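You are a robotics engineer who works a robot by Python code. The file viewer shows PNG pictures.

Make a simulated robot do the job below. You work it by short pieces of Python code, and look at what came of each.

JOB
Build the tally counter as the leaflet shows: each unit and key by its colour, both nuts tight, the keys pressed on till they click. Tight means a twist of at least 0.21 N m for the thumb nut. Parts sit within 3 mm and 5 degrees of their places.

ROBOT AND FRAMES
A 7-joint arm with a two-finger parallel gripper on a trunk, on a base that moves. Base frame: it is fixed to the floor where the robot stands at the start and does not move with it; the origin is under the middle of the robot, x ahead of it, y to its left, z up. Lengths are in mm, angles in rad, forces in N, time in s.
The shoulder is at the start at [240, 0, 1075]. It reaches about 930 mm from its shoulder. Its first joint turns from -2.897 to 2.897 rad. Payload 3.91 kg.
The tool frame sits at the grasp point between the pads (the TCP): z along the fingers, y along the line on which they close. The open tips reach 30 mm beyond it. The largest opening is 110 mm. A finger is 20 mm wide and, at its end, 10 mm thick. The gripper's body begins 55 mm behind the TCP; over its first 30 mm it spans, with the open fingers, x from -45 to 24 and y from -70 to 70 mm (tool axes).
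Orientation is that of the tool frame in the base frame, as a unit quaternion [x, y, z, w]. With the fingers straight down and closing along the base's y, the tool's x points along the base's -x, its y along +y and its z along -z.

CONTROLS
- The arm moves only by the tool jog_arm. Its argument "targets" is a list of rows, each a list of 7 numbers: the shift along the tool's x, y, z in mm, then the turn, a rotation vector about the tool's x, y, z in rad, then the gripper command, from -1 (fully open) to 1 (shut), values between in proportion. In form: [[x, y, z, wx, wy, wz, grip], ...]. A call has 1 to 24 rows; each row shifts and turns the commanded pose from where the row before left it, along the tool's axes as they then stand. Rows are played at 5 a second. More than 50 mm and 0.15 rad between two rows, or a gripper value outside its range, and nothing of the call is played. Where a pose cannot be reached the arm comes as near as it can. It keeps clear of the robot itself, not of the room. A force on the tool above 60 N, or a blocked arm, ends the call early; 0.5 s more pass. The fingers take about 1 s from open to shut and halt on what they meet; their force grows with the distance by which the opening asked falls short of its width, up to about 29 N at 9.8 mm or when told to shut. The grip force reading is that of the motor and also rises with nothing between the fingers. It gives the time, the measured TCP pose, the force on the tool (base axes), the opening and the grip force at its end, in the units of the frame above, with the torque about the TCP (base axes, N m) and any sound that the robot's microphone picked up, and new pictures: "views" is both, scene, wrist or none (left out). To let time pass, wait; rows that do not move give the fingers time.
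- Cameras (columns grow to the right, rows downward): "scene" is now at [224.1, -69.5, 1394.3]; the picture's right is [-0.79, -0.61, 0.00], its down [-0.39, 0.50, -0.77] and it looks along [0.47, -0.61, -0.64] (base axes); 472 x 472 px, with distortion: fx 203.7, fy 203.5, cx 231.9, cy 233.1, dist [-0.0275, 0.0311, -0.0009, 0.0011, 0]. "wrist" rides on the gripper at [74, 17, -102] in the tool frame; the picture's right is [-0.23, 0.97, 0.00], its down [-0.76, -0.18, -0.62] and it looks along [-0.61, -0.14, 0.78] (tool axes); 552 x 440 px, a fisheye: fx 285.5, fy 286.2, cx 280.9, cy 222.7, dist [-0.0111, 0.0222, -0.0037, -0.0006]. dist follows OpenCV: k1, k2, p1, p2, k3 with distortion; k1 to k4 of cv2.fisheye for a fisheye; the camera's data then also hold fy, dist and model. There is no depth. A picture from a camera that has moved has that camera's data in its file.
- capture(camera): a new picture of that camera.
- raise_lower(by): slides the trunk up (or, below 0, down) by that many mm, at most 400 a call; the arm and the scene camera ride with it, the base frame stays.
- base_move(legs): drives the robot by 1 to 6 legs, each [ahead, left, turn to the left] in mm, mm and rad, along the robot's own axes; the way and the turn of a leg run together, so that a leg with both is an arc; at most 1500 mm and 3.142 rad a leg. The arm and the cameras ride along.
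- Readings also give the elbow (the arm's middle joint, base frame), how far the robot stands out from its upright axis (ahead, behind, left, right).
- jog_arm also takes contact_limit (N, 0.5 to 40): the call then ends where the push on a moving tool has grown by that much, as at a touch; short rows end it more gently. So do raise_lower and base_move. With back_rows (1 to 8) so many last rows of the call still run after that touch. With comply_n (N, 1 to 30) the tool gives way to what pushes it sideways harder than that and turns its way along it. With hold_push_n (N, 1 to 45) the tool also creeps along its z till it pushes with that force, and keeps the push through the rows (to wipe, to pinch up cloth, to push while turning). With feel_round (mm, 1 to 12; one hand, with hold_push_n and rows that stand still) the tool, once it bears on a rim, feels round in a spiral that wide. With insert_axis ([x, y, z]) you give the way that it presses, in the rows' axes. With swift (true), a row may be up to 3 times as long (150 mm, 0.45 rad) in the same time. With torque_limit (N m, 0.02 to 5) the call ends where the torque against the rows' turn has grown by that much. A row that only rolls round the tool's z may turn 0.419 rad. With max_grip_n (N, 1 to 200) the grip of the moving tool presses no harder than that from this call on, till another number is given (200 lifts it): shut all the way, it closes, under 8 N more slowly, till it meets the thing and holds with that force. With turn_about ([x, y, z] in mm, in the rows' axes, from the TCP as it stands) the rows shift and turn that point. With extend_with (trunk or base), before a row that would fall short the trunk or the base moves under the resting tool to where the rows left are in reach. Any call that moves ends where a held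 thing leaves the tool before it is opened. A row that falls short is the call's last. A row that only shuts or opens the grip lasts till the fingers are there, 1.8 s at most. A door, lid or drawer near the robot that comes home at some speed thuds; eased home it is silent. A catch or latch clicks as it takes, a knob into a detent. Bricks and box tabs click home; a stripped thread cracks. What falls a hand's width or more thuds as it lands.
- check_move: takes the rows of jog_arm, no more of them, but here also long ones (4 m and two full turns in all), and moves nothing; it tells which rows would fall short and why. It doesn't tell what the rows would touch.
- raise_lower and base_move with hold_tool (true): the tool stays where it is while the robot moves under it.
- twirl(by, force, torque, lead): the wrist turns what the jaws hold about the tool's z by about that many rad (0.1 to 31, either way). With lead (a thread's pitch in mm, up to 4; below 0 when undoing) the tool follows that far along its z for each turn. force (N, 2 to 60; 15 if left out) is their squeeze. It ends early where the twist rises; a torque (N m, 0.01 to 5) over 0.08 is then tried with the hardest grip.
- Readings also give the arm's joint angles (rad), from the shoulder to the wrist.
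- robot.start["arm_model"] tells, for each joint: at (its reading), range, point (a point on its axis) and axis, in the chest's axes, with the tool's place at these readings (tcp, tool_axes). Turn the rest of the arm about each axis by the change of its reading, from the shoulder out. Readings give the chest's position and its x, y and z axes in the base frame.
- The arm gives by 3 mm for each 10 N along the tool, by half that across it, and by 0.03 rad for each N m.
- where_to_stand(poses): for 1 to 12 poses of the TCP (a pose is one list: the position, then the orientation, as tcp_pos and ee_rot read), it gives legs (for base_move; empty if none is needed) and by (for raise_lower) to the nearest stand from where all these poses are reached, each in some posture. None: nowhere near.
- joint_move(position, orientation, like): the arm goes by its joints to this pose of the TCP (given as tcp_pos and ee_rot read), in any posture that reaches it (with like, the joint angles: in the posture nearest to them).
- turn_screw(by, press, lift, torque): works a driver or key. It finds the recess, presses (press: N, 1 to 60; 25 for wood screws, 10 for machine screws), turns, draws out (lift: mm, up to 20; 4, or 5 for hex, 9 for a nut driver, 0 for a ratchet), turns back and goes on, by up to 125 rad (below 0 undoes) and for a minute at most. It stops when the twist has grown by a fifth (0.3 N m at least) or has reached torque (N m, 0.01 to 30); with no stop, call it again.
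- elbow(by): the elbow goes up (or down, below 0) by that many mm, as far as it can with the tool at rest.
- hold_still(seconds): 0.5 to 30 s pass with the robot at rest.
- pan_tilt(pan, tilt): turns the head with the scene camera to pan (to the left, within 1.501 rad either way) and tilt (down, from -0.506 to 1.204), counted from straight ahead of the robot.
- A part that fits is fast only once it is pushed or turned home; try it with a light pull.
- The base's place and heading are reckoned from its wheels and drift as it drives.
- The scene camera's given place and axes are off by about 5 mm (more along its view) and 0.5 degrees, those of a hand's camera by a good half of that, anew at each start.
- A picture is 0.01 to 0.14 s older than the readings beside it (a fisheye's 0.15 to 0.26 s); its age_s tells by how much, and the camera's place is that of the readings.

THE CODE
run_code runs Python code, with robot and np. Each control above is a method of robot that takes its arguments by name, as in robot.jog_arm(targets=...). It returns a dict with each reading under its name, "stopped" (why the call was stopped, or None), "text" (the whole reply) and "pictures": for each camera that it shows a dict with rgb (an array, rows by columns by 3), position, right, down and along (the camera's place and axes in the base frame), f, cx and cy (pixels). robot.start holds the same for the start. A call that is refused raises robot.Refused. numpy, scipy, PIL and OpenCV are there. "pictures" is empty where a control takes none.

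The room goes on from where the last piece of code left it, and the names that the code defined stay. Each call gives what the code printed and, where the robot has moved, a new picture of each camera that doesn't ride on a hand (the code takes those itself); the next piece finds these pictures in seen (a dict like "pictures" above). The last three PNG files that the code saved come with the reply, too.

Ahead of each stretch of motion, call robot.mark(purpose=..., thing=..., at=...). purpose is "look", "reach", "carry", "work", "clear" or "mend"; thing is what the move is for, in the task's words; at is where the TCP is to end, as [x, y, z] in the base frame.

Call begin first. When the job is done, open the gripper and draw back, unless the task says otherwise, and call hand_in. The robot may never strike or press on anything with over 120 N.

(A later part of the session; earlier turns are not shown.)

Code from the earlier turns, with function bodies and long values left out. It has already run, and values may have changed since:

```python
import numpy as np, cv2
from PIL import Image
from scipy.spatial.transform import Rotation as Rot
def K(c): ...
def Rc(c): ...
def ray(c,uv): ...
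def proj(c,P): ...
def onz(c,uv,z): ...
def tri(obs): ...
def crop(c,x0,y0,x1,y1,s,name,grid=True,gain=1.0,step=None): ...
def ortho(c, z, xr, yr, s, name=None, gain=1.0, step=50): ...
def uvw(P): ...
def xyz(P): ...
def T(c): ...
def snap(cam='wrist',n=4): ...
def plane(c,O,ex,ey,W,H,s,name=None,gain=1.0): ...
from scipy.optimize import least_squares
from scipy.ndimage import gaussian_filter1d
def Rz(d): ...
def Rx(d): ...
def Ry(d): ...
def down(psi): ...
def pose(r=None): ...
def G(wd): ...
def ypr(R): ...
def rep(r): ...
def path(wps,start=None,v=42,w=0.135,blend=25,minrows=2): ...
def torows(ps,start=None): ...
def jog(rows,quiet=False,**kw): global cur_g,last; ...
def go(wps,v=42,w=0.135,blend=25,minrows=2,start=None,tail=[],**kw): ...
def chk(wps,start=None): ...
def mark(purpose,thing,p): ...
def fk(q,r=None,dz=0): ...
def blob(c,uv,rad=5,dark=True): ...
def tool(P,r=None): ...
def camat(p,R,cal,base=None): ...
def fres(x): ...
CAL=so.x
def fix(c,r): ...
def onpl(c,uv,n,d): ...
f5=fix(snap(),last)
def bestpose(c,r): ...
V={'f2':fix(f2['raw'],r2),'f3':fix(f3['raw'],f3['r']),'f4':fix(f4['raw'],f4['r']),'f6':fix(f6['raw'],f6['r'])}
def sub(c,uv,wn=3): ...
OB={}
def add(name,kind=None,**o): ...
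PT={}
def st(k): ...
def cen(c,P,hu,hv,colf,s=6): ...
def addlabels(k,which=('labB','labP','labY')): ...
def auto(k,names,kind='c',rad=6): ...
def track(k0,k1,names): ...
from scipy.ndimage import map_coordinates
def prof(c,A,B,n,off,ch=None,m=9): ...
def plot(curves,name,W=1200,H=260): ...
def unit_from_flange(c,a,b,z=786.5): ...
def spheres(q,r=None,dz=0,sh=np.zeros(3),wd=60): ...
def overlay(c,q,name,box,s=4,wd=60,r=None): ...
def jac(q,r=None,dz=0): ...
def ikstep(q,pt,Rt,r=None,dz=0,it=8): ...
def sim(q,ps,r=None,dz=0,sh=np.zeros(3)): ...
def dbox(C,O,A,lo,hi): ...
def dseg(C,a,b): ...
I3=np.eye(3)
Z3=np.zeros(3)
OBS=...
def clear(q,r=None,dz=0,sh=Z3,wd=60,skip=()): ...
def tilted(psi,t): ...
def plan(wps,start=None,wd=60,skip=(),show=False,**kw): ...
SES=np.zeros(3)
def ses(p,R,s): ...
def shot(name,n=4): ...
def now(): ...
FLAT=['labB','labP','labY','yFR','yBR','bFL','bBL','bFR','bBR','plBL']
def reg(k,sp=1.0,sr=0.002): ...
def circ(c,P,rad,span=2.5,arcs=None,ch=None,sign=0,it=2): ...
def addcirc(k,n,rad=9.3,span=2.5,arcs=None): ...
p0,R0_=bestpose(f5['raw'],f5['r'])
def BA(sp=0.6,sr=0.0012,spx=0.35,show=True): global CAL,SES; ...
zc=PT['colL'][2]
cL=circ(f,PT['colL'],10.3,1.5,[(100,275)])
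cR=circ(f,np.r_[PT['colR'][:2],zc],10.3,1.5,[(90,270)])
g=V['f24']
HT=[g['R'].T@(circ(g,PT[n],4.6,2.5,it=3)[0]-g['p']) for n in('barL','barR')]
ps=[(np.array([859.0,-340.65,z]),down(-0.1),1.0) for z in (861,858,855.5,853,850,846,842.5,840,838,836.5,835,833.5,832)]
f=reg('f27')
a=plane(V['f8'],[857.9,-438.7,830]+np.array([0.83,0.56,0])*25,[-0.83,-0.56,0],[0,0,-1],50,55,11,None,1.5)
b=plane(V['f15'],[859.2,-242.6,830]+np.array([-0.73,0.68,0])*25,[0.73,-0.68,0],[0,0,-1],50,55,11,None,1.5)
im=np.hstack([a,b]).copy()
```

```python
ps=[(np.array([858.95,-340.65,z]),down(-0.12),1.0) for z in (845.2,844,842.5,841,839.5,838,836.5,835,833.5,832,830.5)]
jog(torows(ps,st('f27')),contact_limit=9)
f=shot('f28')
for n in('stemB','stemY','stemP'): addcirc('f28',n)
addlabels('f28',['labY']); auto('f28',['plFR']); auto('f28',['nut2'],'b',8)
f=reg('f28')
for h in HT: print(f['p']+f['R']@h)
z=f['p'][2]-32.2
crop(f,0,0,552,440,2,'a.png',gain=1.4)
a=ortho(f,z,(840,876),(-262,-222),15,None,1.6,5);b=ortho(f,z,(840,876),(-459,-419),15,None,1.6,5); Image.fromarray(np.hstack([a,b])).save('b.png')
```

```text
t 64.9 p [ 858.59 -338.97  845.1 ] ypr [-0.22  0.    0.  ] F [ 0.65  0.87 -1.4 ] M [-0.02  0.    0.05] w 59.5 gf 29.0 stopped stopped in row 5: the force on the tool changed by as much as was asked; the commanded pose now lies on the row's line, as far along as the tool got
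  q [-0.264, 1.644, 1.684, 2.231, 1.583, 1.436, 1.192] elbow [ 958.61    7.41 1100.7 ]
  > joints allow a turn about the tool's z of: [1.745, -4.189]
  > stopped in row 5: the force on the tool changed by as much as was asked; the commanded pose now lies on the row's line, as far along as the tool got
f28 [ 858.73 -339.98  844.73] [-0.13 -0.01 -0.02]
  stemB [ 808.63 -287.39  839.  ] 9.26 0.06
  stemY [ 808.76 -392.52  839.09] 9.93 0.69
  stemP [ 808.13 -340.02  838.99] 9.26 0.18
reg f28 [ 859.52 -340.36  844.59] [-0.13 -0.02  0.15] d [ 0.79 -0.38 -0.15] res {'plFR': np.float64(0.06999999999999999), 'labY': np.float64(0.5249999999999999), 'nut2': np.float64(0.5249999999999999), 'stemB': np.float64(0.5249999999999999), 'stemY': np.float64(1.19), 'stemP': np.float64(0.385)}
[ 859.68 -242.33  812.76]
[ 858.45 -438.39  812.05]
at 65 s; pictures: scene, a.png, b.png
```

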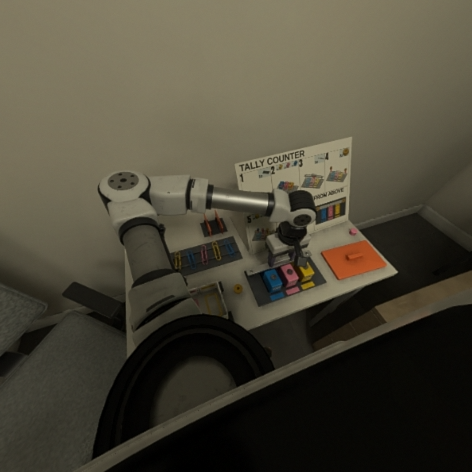

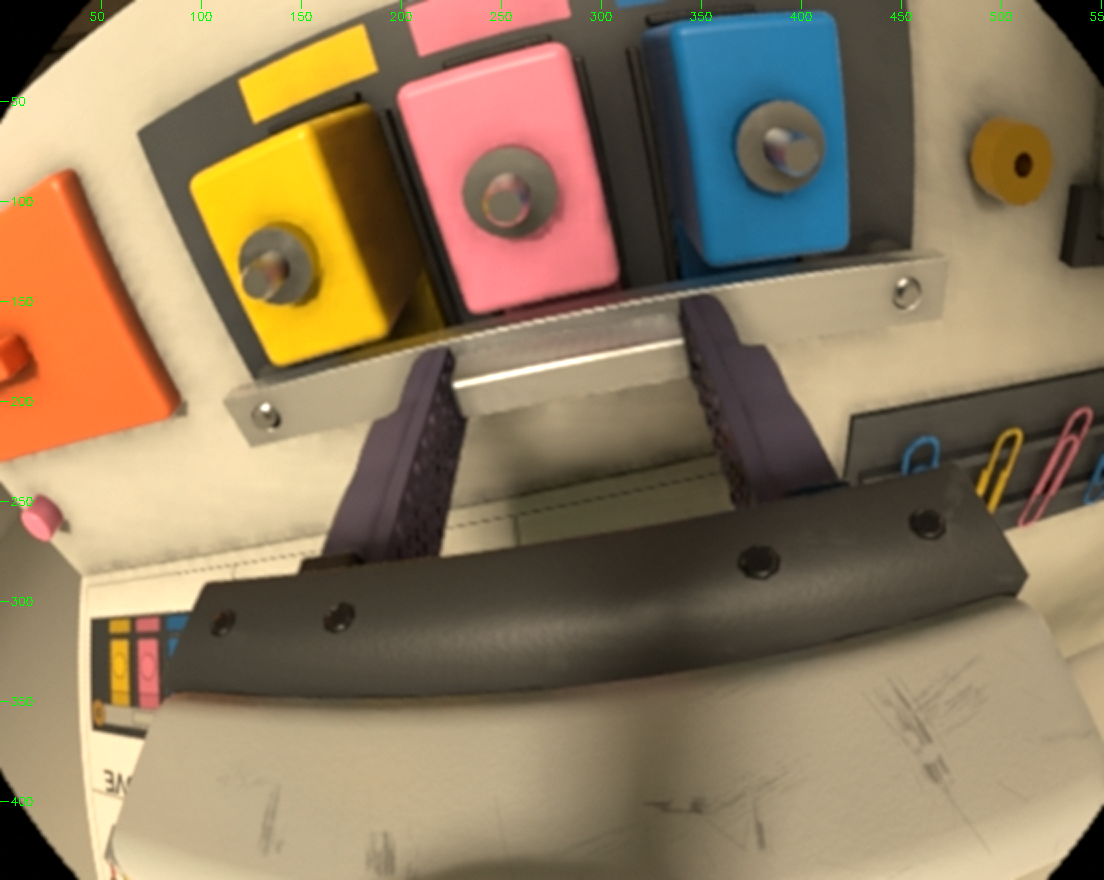

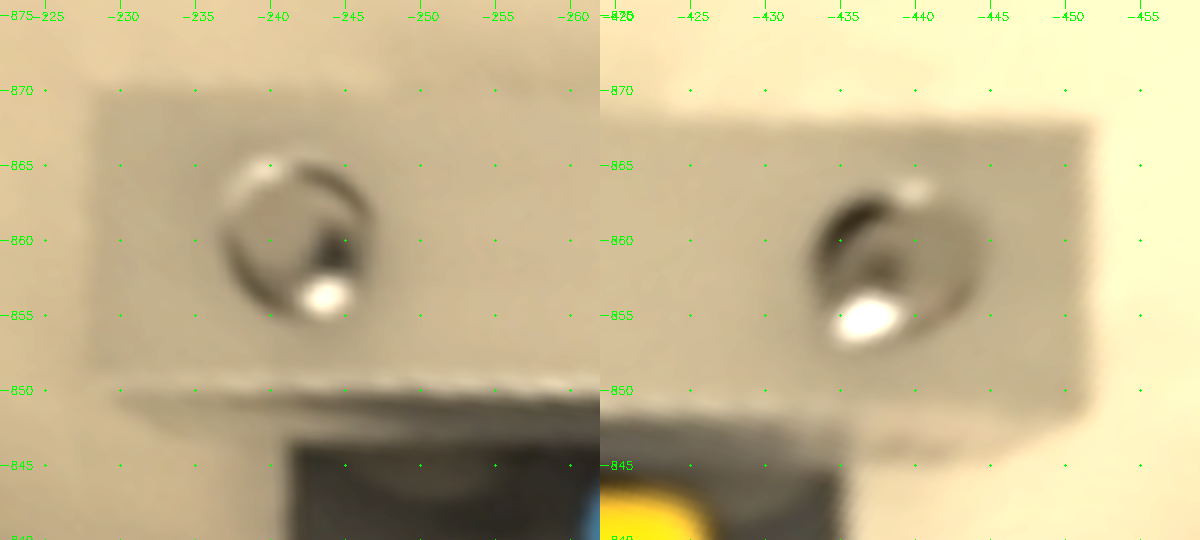

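```python
jog([[0,0,0,0,0,0,1]]*5,hold_push_n=8)
f=shot('f29')
def regbar(k):
    for n in('stemB','stemP'): addcirc(k,n)
    addlabels(k,['labY']); auto(k,['plFR']); auto(k,['nut2'],'b',8)
    f=reg(k)
    for h in HT: print(f['p']+f['R']@h)
    z=f['p'][2]-32.2
    crop(f,0,0,552,440,2,'a.png',gain=1.4)
    a=ortho(f,z,(840,876),(-262,-222),15,None,1.6,5);b=ortho(f,z,(840,876),(-459,-419),15,None,1.6,5); Image.fromarray(np.hstack([a,b])).save('b.png')
regbar('f29')
```

```text
t 66.1 p [ 859.13 -338.68  837.4 ] ypr [-0.22 -0.11  0.02] F [-0.62  1.16 10.6 ] M [0.03 0.02 0.  ] w 59.5 gf 29.0 stopped None
  q [-0.26, 1.635, 1.705, 2.229, 1.604, 1.426, 1.189] elbow [ 960.28    3.86 1094.2 ]
  > mean force: [0.14, -0.18, 1.38]
  > joints allow a turn about the tool's z of: [1.745, -4.189]
f29 [ 858.57 -339.5   837.35] [-0.14 -0.17  0.02]
  stemB [ 808.97 -286.82  839.  ] 9.28 0.06
  stemP [ 808.4  -339.61  838.99] 9.32 0.18
reg f29 [ 859.24 -340.21  836.83] [-0.09 -0.13  0.12] d [ 0.67 -0.71 -0.52] res 0.58
[ 859.39 -242.2   804.94]
[ 858.31 -438.25  804.35]
at 66 s; pictures: scene, a.png, b.png
```

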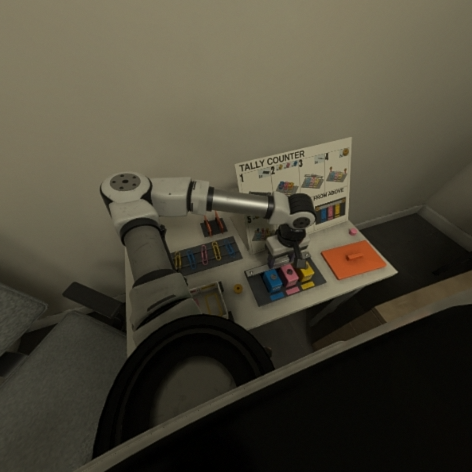

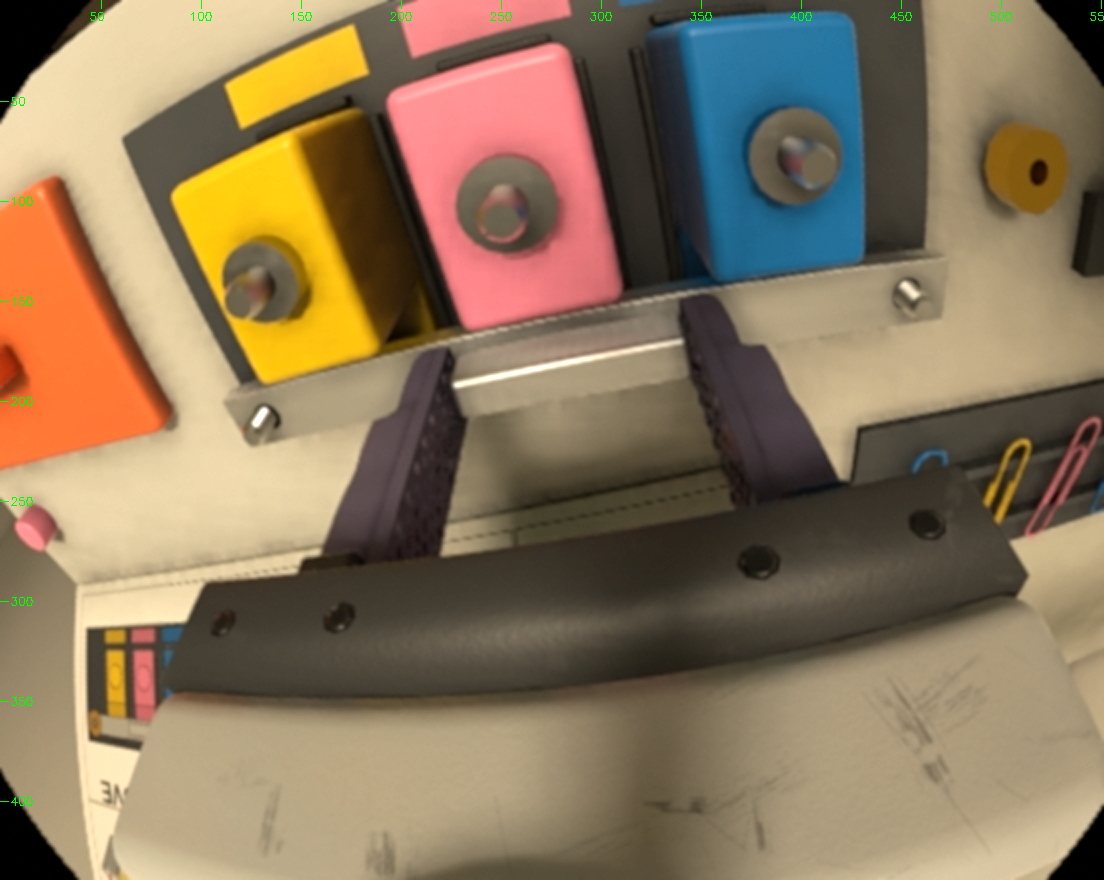

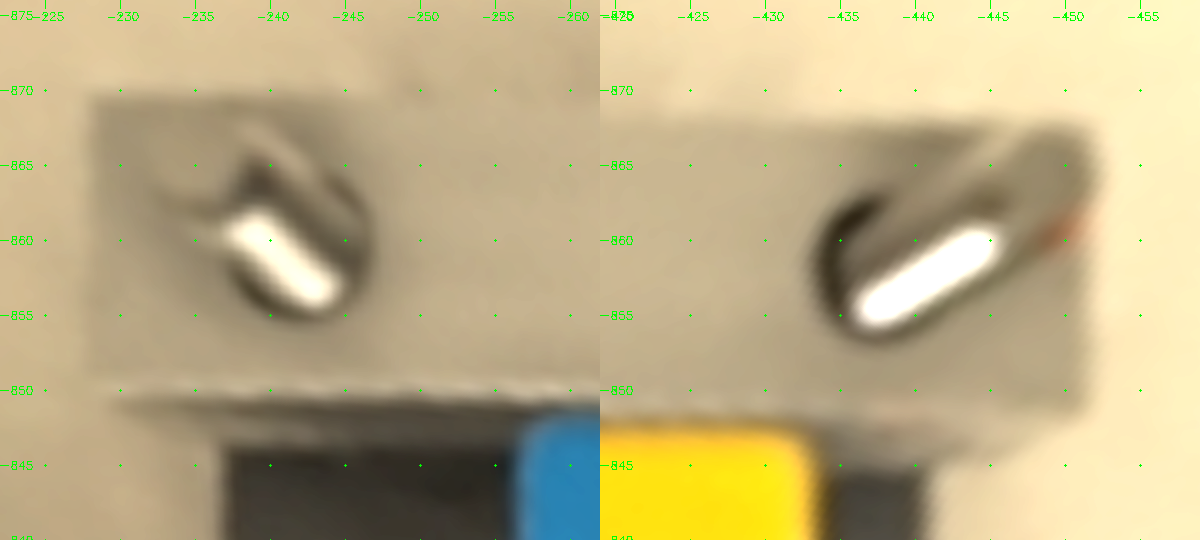

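```python
mark('clear','bar',[859,-340,900])
jog([[0,0,-2.5,0,0,0,1],[0,0,0,0,0,0,G(72)]])
s_=now(); N2=PT['nut2']; N1=PT['nut1']
del OBS['bar']
OBS['units']=lambda C:np.minimum(dbox(C,Z3,I3,[783,-411,780],[836,-271,834]),dbox(C,Z3,I3,[797,-405,780],[822,-276,856]))
wps=[(s_[0]+[0,0,60],None,G(70)),([850,-290,915],down(25),G(62)),([832,-195,905],down(85),G(52)),([N2[0],N2[1],865],down(90),G(52))]
plan(wps+[([N2[0],N2[1],811.5],None)],s_,wd=60,blend=30,show=True)
crop(V['f15'],505,110,552,170,12,'a.png',gain=1.8)
crop(V['f21'],480,145,552,215,12,'b.png',gain=1.8)
ortho(V['f14'],796,(1050,1100),(40,90),14,'c.png',1.6,10);
```

```text
t 67.0 p [ 859.47 -338.45  837.3 ] ypr [-0.1   0.05 -0.36] F [-0.16  0.16  1.4 ] M [0.03 0.02 0.03] w 72.2 gf 0.1 stopped None
  q [-0.265, 1.632, 1.707, 2.231, 1.607, 1.421, 1.19] elbow [ 957.19    6.91 1093.6 ]
  > joints allow a turn about the tool's z of: [1.745, -4.189]
[ 858.92 -339.15  851.88] [-0.27  1.65  1.67  2.23  1.57  1.44  1.2 ] {'units': (12, 'finger')}
[ 858.82 -338.63  880.85] [-0.28  1.69  1.6   2.23  1.5   1.47  1.2 ] {'units': (24, 'finger')}
[ 857.16 -329.45  899.41] [-0.31  1.71  1.55  2.25  1.45  1.49  1.12] {'units': (29, 'finger')}
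[ 854.53 -314.96  905.28] [-0.35  1.73  1.53  2.29  1.43  1.49  1.  ] {'units': (28, 'finger')}
[ 851.9  -300.5   910.89] [-0.39  1.74  1.52  2.33  1.41  1.49  0.88] {'units': (29, 'finger')}
[ 849.39 -286.83  914.32] [-0.44  1.75  1.5   2.36  1.4   1.49  0.76] {'units': (34, 'finger')}
[ 847.14 -274.92  913.41] [-0.47  1.76  1.5   2.39  1.39  1.48  0.63] {'units': (37, 'finger')}
[ 844.91 -263.14  912.17] [-0.51  1.77  1.5   2.42  1.39  1.47  0.52] {'units': (42, 'finger')}
[ 842.7  -251.45  910.94] [-0.55  1.77  1.5   2.45  1.39  1.46  0.4 ] {'units': (47, 'finger')}
[ 840.46 -239.67  909.7 ] [-0.59  1.78  1.5   2.48  1.39  1.45  0.28] {'units': (49, 'finger')}
[ 838.23 -227.89  908.46] [-0.63  1.79  1.5   2.5   1.39  1.44  0.17] {}
[ 836.   -216.11  907.22] [-0.68  1.79  1.5   2.53  1.39  1.43  0.06] {}
[ 833.78 -204.43  905.91] [-0.72  1.8   1.5   2.55  1.39  1.42 -0.05] {}
[ 831.07 -193.41  894.53] [-0.76  1.8   1.54  2.58  1.42  1.39 -0.16] {'box': (39, 'finger')}
[ 828.17 -186.52  857.66] [-0.75  1.77  1.68  2.6   1.56  1.35 -0.25] {'box': (25, 'finger')}
[ 827.87 -185.85  827.53] [-0.73  1.73  1.79  2.59  1.67  1.32 -0.28] {'box': (23, 'finger')}
[ 827.87 -185.84  811.5 ] [-0.72  1.71  1.85  2.58  1.73  1.3  -0.29] {'box': (17, 'body'), 'units': (42, 'cam')}
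rows 17 min clear {'leaf': (78, 'finger'), 'gusset': (135, 'fork'), 'wall': (262, 'fore0'), 'rack': (152, 'body'), 'box': (17, 'body'), 'units': (12, 'finger'), 'table': (73, 'carr')} 
 joint margin [ 2.11  0.36  0.72 -0.04  1.13  0.51  1.8 ] end [-0.72  1.71  1.85  2.58  1.73  1.3  -0.29]
would fall short: row 14, 15 (row 14: joint 4 at its end (1 is at the shoulder); short by 10.0 mm and 0.052 rad; the last pose is in reach with the trunk moved by 50.0 mm; with extend_with the robot looks for a place from which the rows are in reach)
at 67 s; pictures: scene, a.png, b.png, c.png
```

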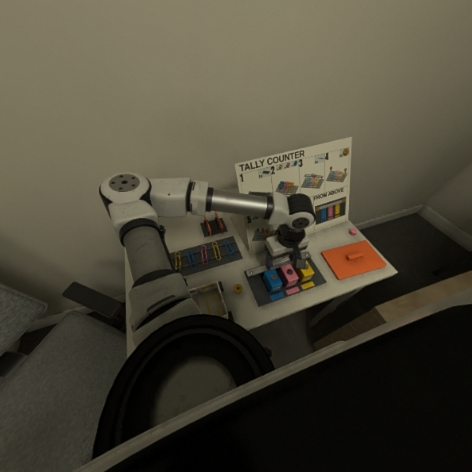

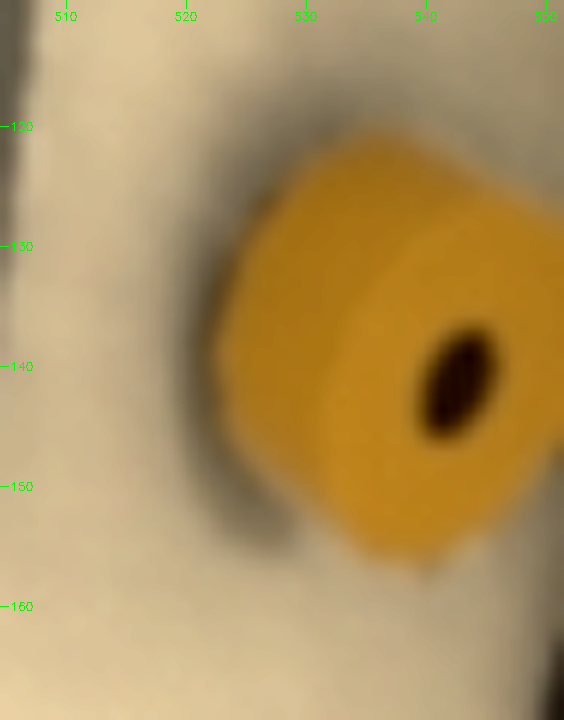

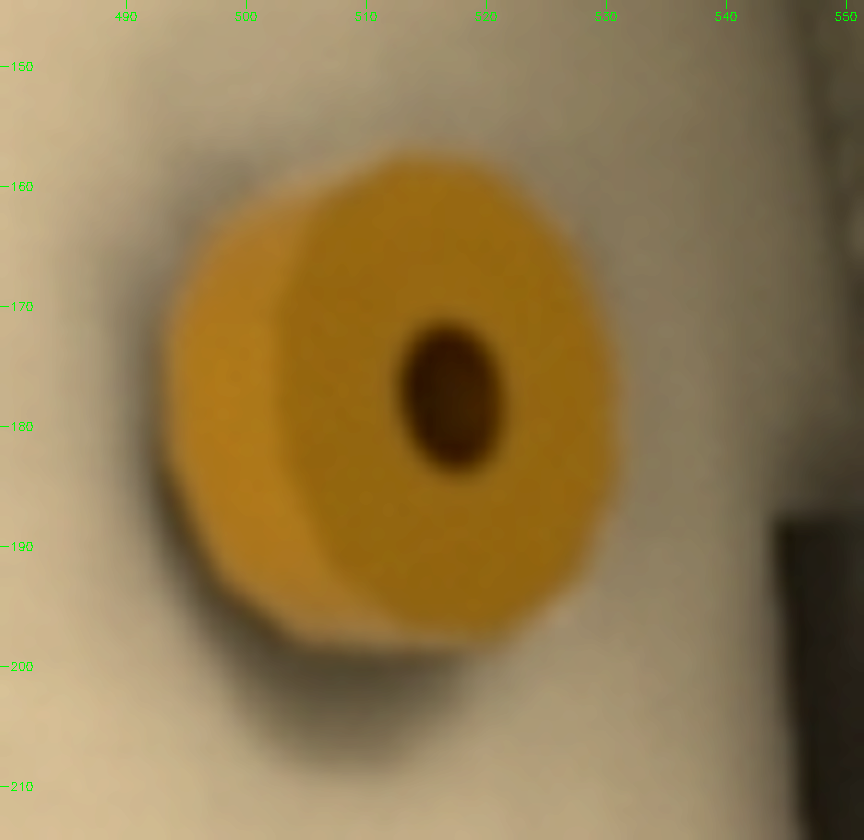

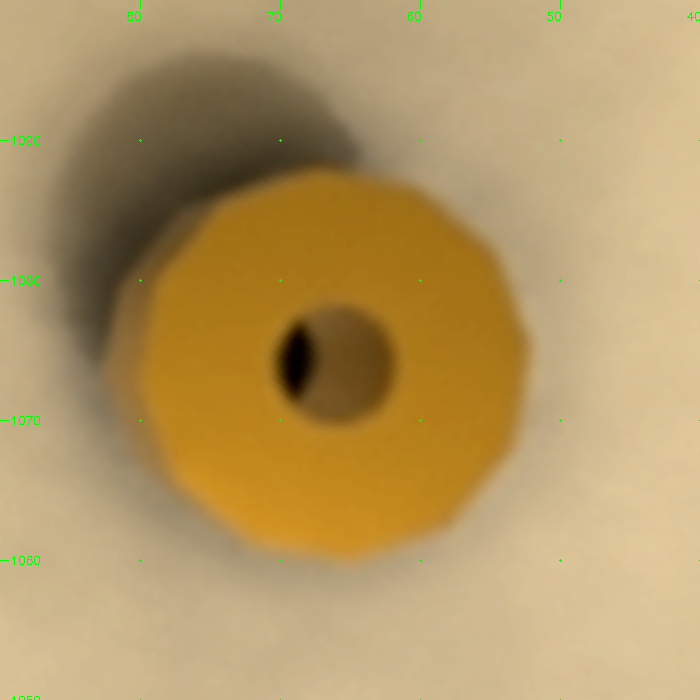

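```python
def nutang(c,P):
    g=c['rgb'].astype(float); m=(g[...,0]-g[...,2])/(g.sum(2)+1); an=np.radians(np.arange(0,360,2.)); rs=np.linspace(11.5,17,56)
    Q=np.array(P)+np.stack([np.outer(np.cos(an),rs),np.outer(np.sin(an),rs),np.zeros((len(an),56))],-1); uv=proj(c,Q.reshape(-1,3))
    S=map_coordinates(m,[uv[:,1],uv[:,0]],order=1).reshape(len(an),56); S=(S-S[:,-1:])/(S[:,:1]-S[:,-1:]+1e-6); r_=11.5+0.1*np.clip(S,0,1).sum(1)
    r_=r_-gaussian_filter1d(r_,8,mode='wrap'); z=(r_*np.exp(12j*an)).mean(); return np.degrees(np.angle(z))/12%30,abs(z)
print([nutang(V[k],N1) for k in('f14','f12','f4')],[nutang(V[k],N2) for k in('f8','f9','f6','f21')])
mark('clear','bar',[859,-340,927])
last=robot.raise_lower(by=88); rep(last)
s_=now(); a2=(nutang(V['f9'],N2)[0]+15)%30+60; a2+=30*(a2<75); print(a2)
wps=[([856,-270,922],down(45),G(60)),([846,-208,895],down(a2-5),G(52)),([N2[0]+3,N2[1]-1,858],down(a2),G(52))]
if plan(wps+[([N2[0],N2[1],812],None)],s_,wd=60,blend=25):
    mark('reach','thumb nut',[N2[0],N2[1],812])
    go(wps,start=s_,blend=25,tail=[[0,0,0,0,0,0,G(52)]])
    f=shot('f30')
    crop(f,0,0,552,440,2,'a.png',gain=1.4)
    ortho(f,796,(780,890),(-270,-140),8,'b.png',1.6,10)
    print(circ(f,N2,4.3,2,it=3),nutang(f,circ(f,N2,4.3,2,it=3)[0]))
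```

```text
[(np.float64(4.337512758580302), np.float64(0.0686634072450804)), (np.float64(5.7694652791651215), np.float64(0.041741686703349594)), (np.float64(7.35581549051538), np.float64(0.08075779508368042))] [(np.float64(8.132727148123703), np.float64(0.04675513729978241)), (np.float64(6.377081286926873), np.float64(0.07977289014231012)), (np.float64(0.8418988370424852), np.float64(0.012693431642685302)), (np.float64(5.173818599132644), np.float64(0.051851468960634445))]
t 68.6 p [ 858.55 -338.25  923.7 ] ypr [-0.1   0.15 -0.49] F [ 0.22 -0.03  1.  ] M [0.02 0.04 0.02] w 72.2 gf 0.1 stopped None
  q [-0.269, 1.63, 1.703, 2.234, 1.609, 1.422, 1.189] elbow [ 957.21    7.76 1181.1 ]
81.37708128692688
rows 14 min clear {'leaf': (86, 'finger'), 'gusset': (132, 'body'), 'wall': (261, 'fore0'), 'rack': (149, 'body'), 'box': (16, 'body'), 'units': (40, 'finger'), 'table': (73, 'carr')} 
 joint margin [2.14 0.53 0.47 0.03 0.82 0.58 1.86] end [-0.71  1.5   2.09  2.49  2.04  1.33 -0.13]
every row is in reach
t 71.5 p [ 830.56 -184.16  859.3 ] ypr [81.07  0.    0.  ] F [-0.41 -0.04 -1.  ] M [0.02 0.01 0.02] w 51.3 gf 0.0 stopped None
  q [-0.74, 1.559, 1.958, 2.545, 1.901, 1.367, -0.106] elbow [ 889.37  165.04 1148.4 ]
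  > joints allow a turn about the tool's z of: [3.316, -3.142]
  err [-0.31  2.68  1.3 ] [ 0.   0.  -0.3] rows 14
f30 [ 830.82 -184.59  859.54] [81.18  0.01  0.07]
(array([ 827.7 , -184.69,  795.22]), np.float64(3.9776284287505725), np.float64(0.055254420087719636)) (np.float64(4.2107295665641535), np.float64(0.04009367771382949))
at 72 s; pictures: scene, a.png, b.png
```

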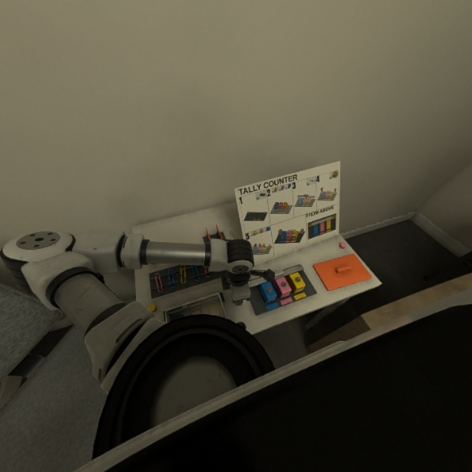

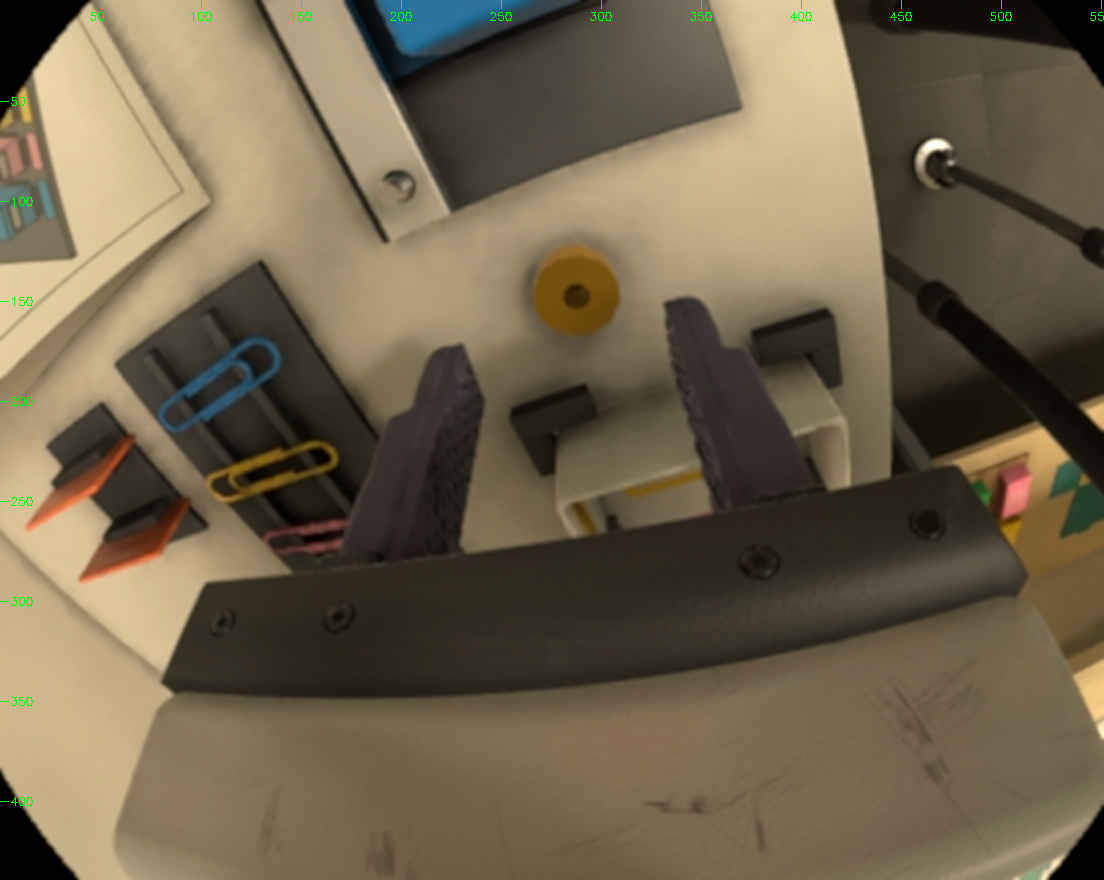

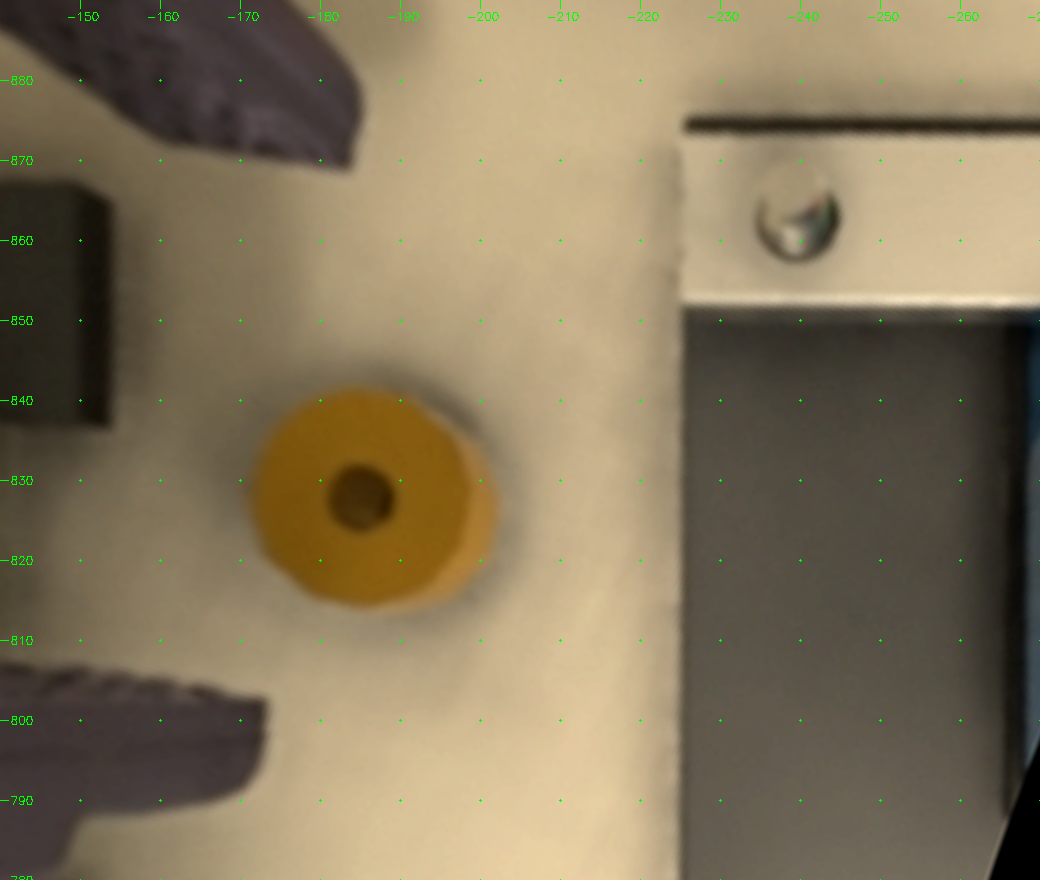

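```python
f=V['f30']; print('box rim',onpl(f,(278,251),[0,1,0],-138))
c2=circ(f,np.r_[N2[:2],796],4.2,2,it=3)[0]; add('nut2',f30=proj(f,c2)); add('plFL','c',f30=(370.5,54.5)); add('matBR','c',f30=(57.5,181.5)); add('matFR','c',f30=(130,130.5),f2=(186.5,63),f25=(415.5,194))
go([([c2[0],c2[1],835],down(80),G(48)),([c2[0],c2[1],812.5],None)],start=st('f30'),v=18)
jog([[0,0,0,0,0,0,1]])
f=shot('f31')
crop(f,0,0,552,440,2,'a.png',gain=1.4)
ortho(f,796,(780,890),(-270,-140),8,'b.png',1.8,10)
c=circ(f,c2,4.2,2,it=3); print(c,f['R'].T@(c[0]-f['p'])); print(circ(f,c[0],13.8,1.2,[(0,180)]))
```

```text
box rim [ 853.43 -138.    832.84]
t 73.0 p [ 827.64 -185.19  810.8 ] ypr [79.99  0.14  0.21] F [ 0.27  0.73 -0.1 ] M [-0.01  0.04 -0.05] w 48.1 gf 0.0 stopped None
  q [-0.709, 1.497, 2.1, 2.489, 2.044, 1.321, -0.105] elbow [ 891.8   154.87 1122.9 ]
  > joints allow a turn about the tool's z of: [3.491, -3.316]
  err [ 0.05 -0.18 -1.7 ] [-0.1   0.24 -0.01] rows 5
t 73.9 p [ 827.57 -185.01  810.9 ] ypr [79.99  0.14  0.21] F [-0.26  0.12 -0.4 ] M [-0.03 -0.   -0.02] w 26.3 gf 29.0 stopped None
  q [-0.709, 1.499, 2.1, 2.489, 2.044, 1.319, -0.103] elbow [ 891.8   154.87 1122.9 ]
  > mean force: [0.02, 0.03, -0.04]
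  > joints allow a turn about the tool's z of: [3.491, -3.316]
f31 [ 827.02 -185.88  812.09] [80.04  0.06  0.19]
(array([ 827.06, -186.05,  796.  ]), np.float64(4.130033289262498), np.float64(0.056160177342168716)) [ 0.15 -0.12 16.09]
(array([ 827.08, -185.67,  796.  ]), np.float64(13.05584752831038), np.float64(0.14977875703331467))
at 74 s; pictures: scene, a.png, b.png
```

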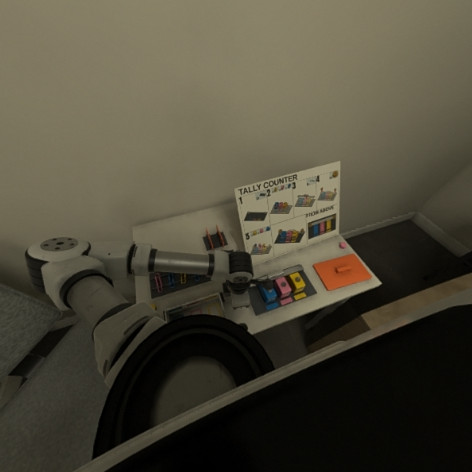

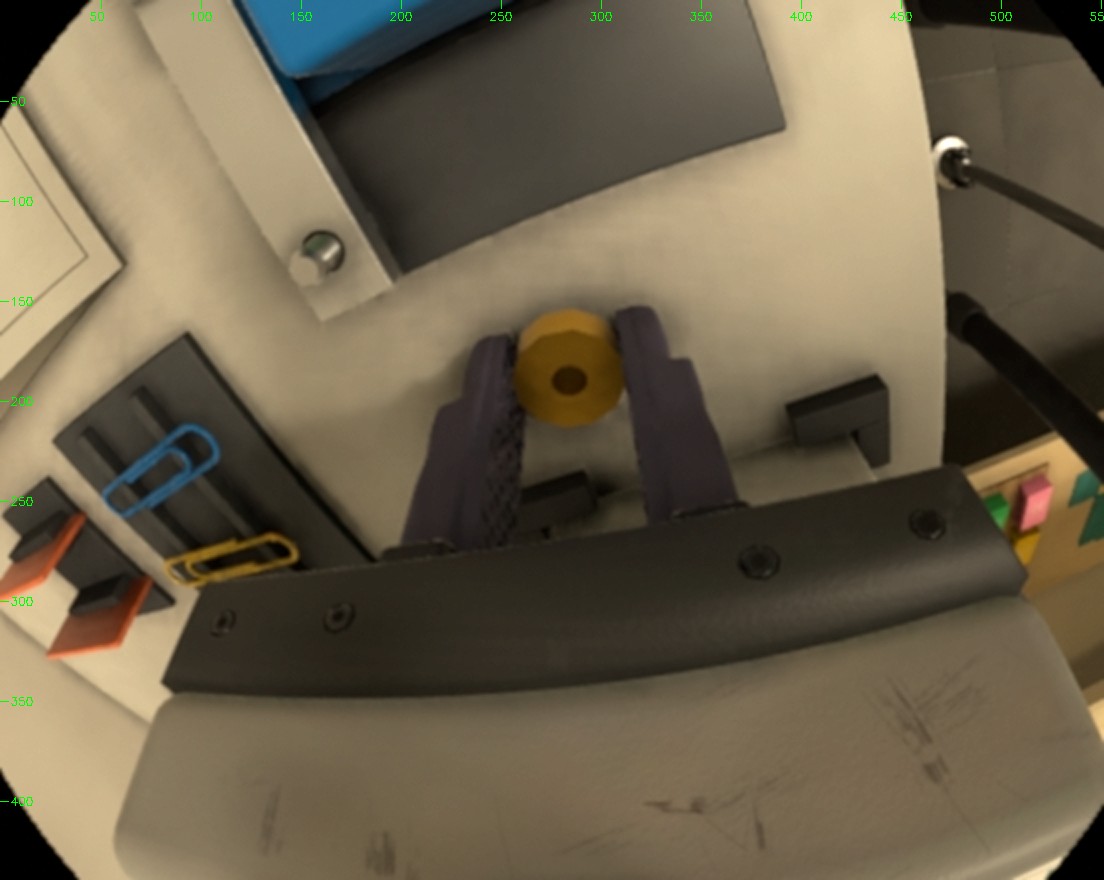

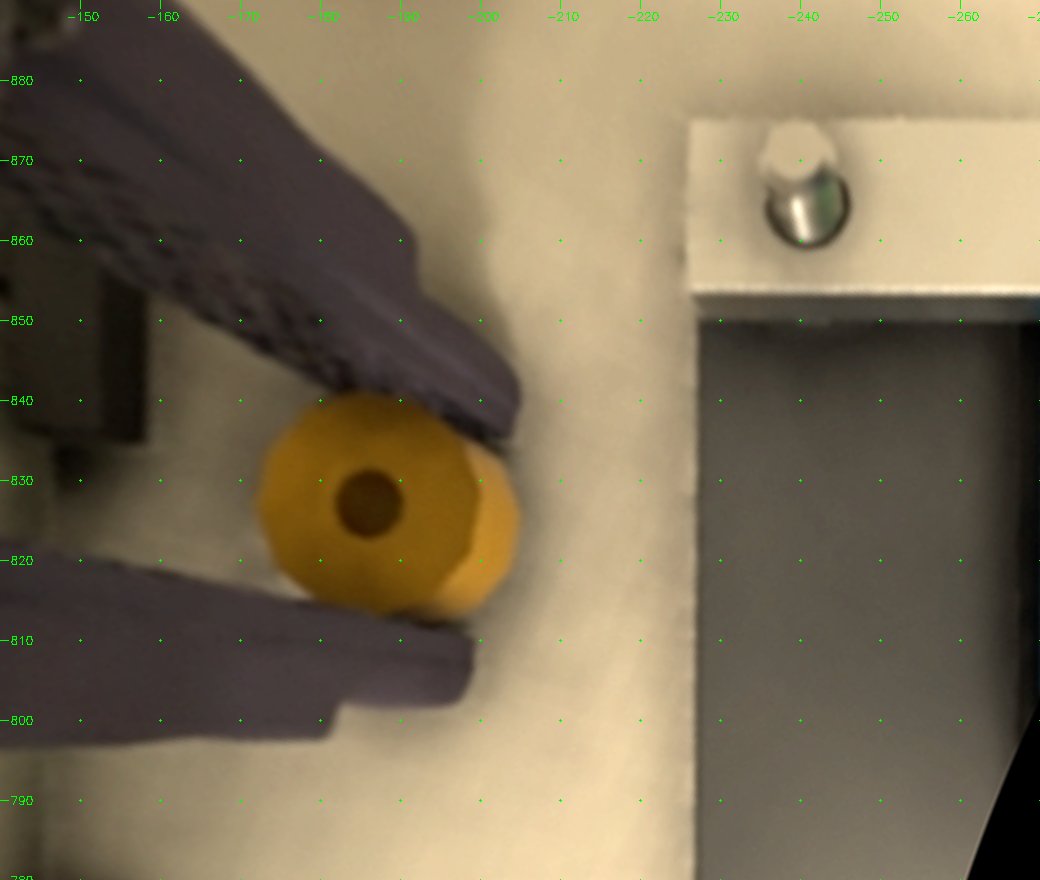

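```python
add('plFL','c',f31=(392.5,64.5)); add('matBR','c',f31=(26,220.5)); add('matFR','c',f31=(93.5,166))
add('cl3','c',f30=(254.5,205),f31=(246.5,248)) if False else None
add('lf1',f30=(91.3,95),f31=(43.5,128.5))
for k in('f30','f31'):
    reg(k); print(circ(V[k],[859.2,-242.4,814],3.8,1.2,it=3),circ(V[k],[859.3,-242.3,804.8],4.7,1.2,[(100,290)],it=3))
wps=[([827,-186,850],None),([842,-212,868],None),([859.1,-242.4,866],None),([859.1,-242.4,855],down(80))]
if plan(wps,st('f31'),wd=27,blend=15,v=28):
    mark('carry','thumb nut',[859.1,-242.4,845])
    go(wps,start=st('f31'),blend=15,v=28,tail=[[0,0,0,0,0,0,1]])
    f=shot('f32')
    crop(f,0,0,552,440,2,'a.png',gain=1.4)
    ortho(f,805,(800,900),(-310,-200),9,'b.png',1.8,10)
```

```text
reg f30 [ 830.95 -185.74  859.73] [81.12  0.02  0.05] d [ 0.13 -1.15  0.19] res 0.11
(array([ 857.49, -242.22,  814.  ]), np.float64(4.864987492360404), np.float64(0.24315267828020293)) (array([ 859.54, -241.51,  804.8 ]), np.float64(4.865003654621697), np.float64(0.05189581332757731))
reg f31 [ 827.84 -185.63  811.59] [80.    0.05  0.21] d [ 0.81  0.25 -0.5 ] res 0.07
(array([ 859.94, -241.77,  814.  ]), np.float64(4.0114497778780915), np.float64(0.1393765176270494)) (array([ 860.03, -241.8 ,  804.8 ]), np.float64(4.839239883598187), np.float64(0.05763130384542681))
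rows 6 min clear {'leaf': (67, 'finger'), 'gusset': (164, 'wrist'), 'wall': (294, 'fore0'), 'rack': (142, 'body'), 'box': (20, 'finger'), 'units': (21, 'finger'), 'table': (84, 'carr')} 
 joint margin [2.15 0.61 0.5  0.04 0.85 0.62 2.89] end [-0.55  1.52  1.9   2.38  1.85  1.38 -0.11]
every row is in reach
t 75.5 p [ 859.94 -241.12  853.9 ] ypr [79.99 -0.04 -0.16] F [0.28 0.42 0.3 ] M [-0.04  0.01 -0.04] w 26.3 gf 28.7 stopped None
  q [-0.552, 1.518, 1.901, 2.381, 1.852, 1.388, -0.108] elbow [ 926.56  104.58 1135.  ]
  > joints allow a turn about the tool's z of: [3.142, -3.142]
  err [ 0.84  1.28 -1.1 ] [ 0.01 -0.16 -0.01] rows 7
f32 [ 859.65 -242.61  854.19] [80.02 -0.16 -0.12]
at 76 s; pictures: scene, a.png, b.png
```

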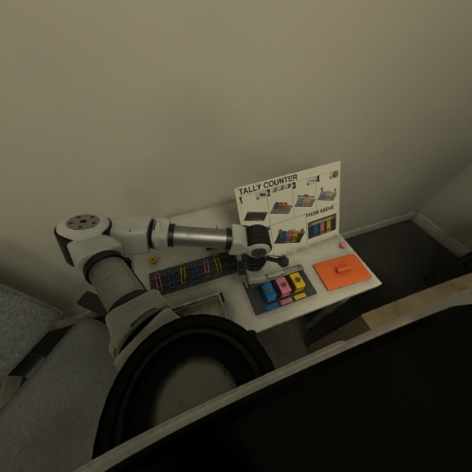

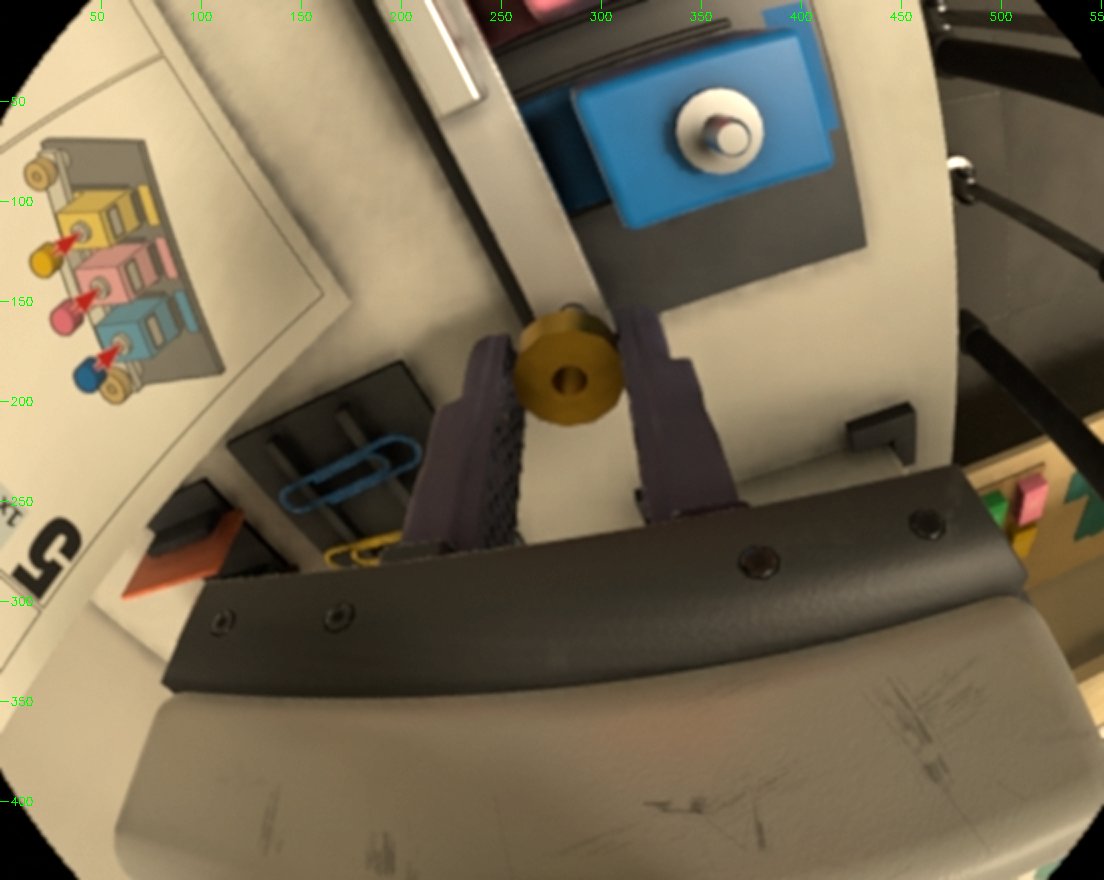

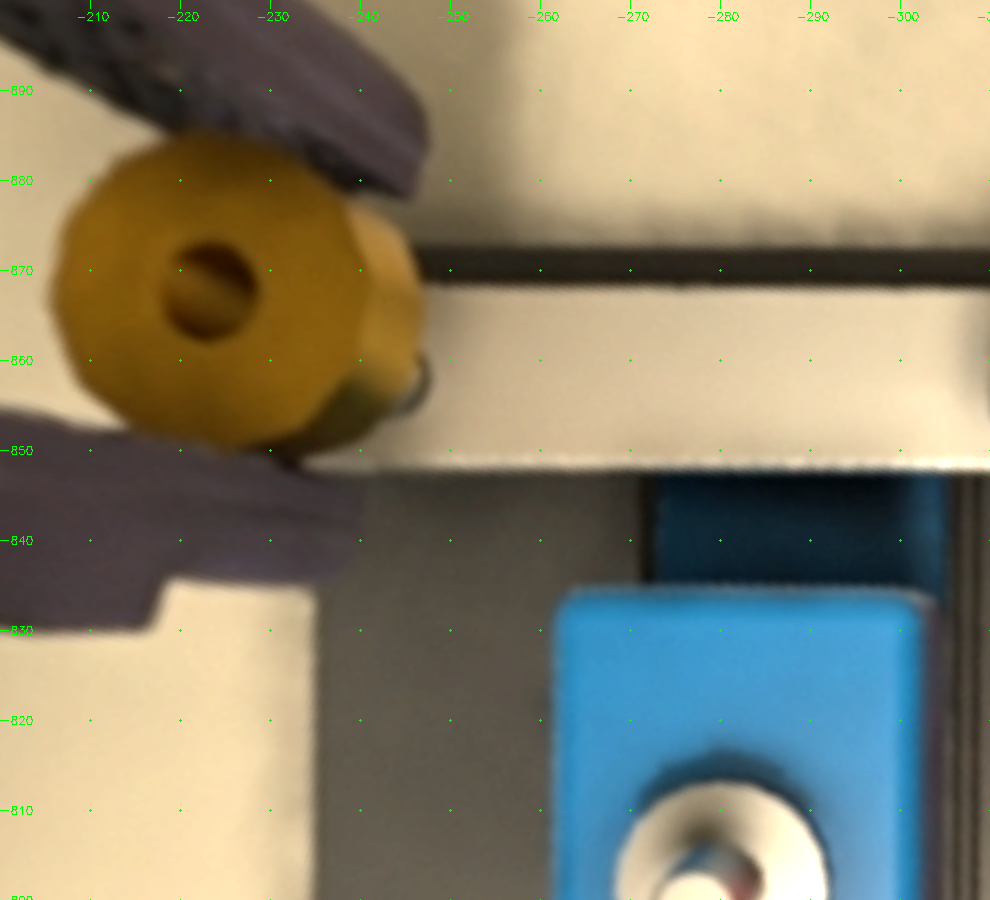

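```python
addcirc('f32','stemB'); add('plFL','c',f32=(433,123)); add('matBR','c',f32=(112.5,221.5)); add('matFR','c',f32=(201,180)); add('lf1',f32=(161.3,147))
f=reg('f32')
def bar_u(f,v):
    y=prof(f,[840,v,804.8],[878,v,804.8],381,[0,2,0]); u=np.linspace(840,878,381); d=np.gradient(y); a=u[:190][d[:190].argmax()]; b=u[190:][d[190:].argmin()]; return (a+b)/2,b-a
print(bar_u(f,-254),bar_u(V['f31'],-254),bar_u(V['f30'],-254))
nutT=np.array([0.15,-0.12,34.]); print('nut bottom',f['p']+f['R']@nutT)
ortho(f,805,(840,880),(-270,-225),20,'b.png',1.8,5);
```

```text
stemB [ 808.29 -287.31  839.  ] 9.14 0.03
reg f32 [ 861.25 -243.21  856.52] [80.2  -0.34 -0.11] d [ 1.6  -0.61  2.33] res 0.9
(np.float64(860.2), np.float64(20.600000000000023)) (np.float64(859.9), np.float64(20.200000000000045)) (np.float64(859.65), np.float64(20.5))
nut bottom [ 861.44 -243.19  822.52]
at 76 s; pictures: b.png
```

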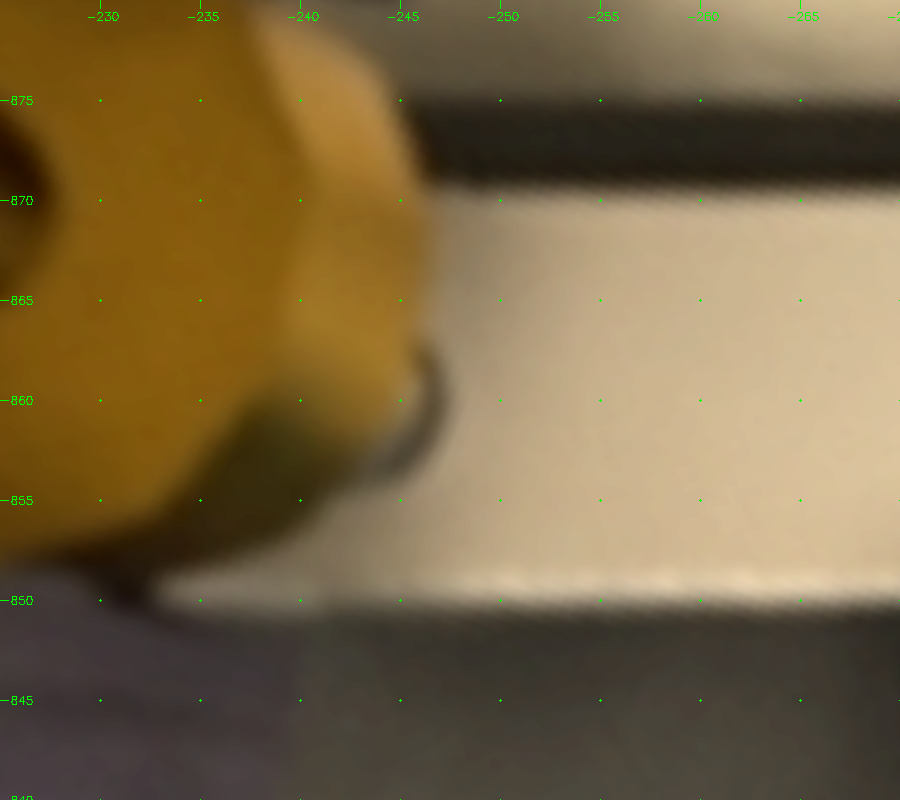

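```python
f=V['f32']; s_=(np.r_[f['p'][:2],854.2],f['R'])
ps=[(np.array([860.1,-242.5,z]),down(80.2),1.0) for z in (853,851,849.5,848,846.5,845,843.5,842,840.5,839,837.5)]
jog(torows(ps,s_),contact_limit=6)
f=shot('f33')
crop(f,200,100,380,250,6,'a.png',gain=1.8)
```

```text
t 77.9 p [ 858.56 -242.04  843.7 ] ypr [79.99 -0.24 -0.27] F [2.08 4.02 0.4 ] M [ 0.05 -0.07  0.02] w 26.3 gf 29.6 stopped stopped in row 9: the force on the tool changed by as much as was asked; the commanded pose now lies on the row's line, as far along as the tool got
  q [-0.548, 1.508, 1.932, 2.375, 1.883, 1.377, -0.115] elbow [ 926.1   107.39 1130.2 ]
  > joints allow a turn about the tool's z of: [3.142, -3.142]
  > stopped in row 9: the force on the tool changed by as much as was asked; the commanded pose now lies on the row's line, as far along as the tool got
f33 [ 858.54 -242.26  843.73] [80.07 -0.32 -0.24]
at 78 s; pictures: scene, a.png
```

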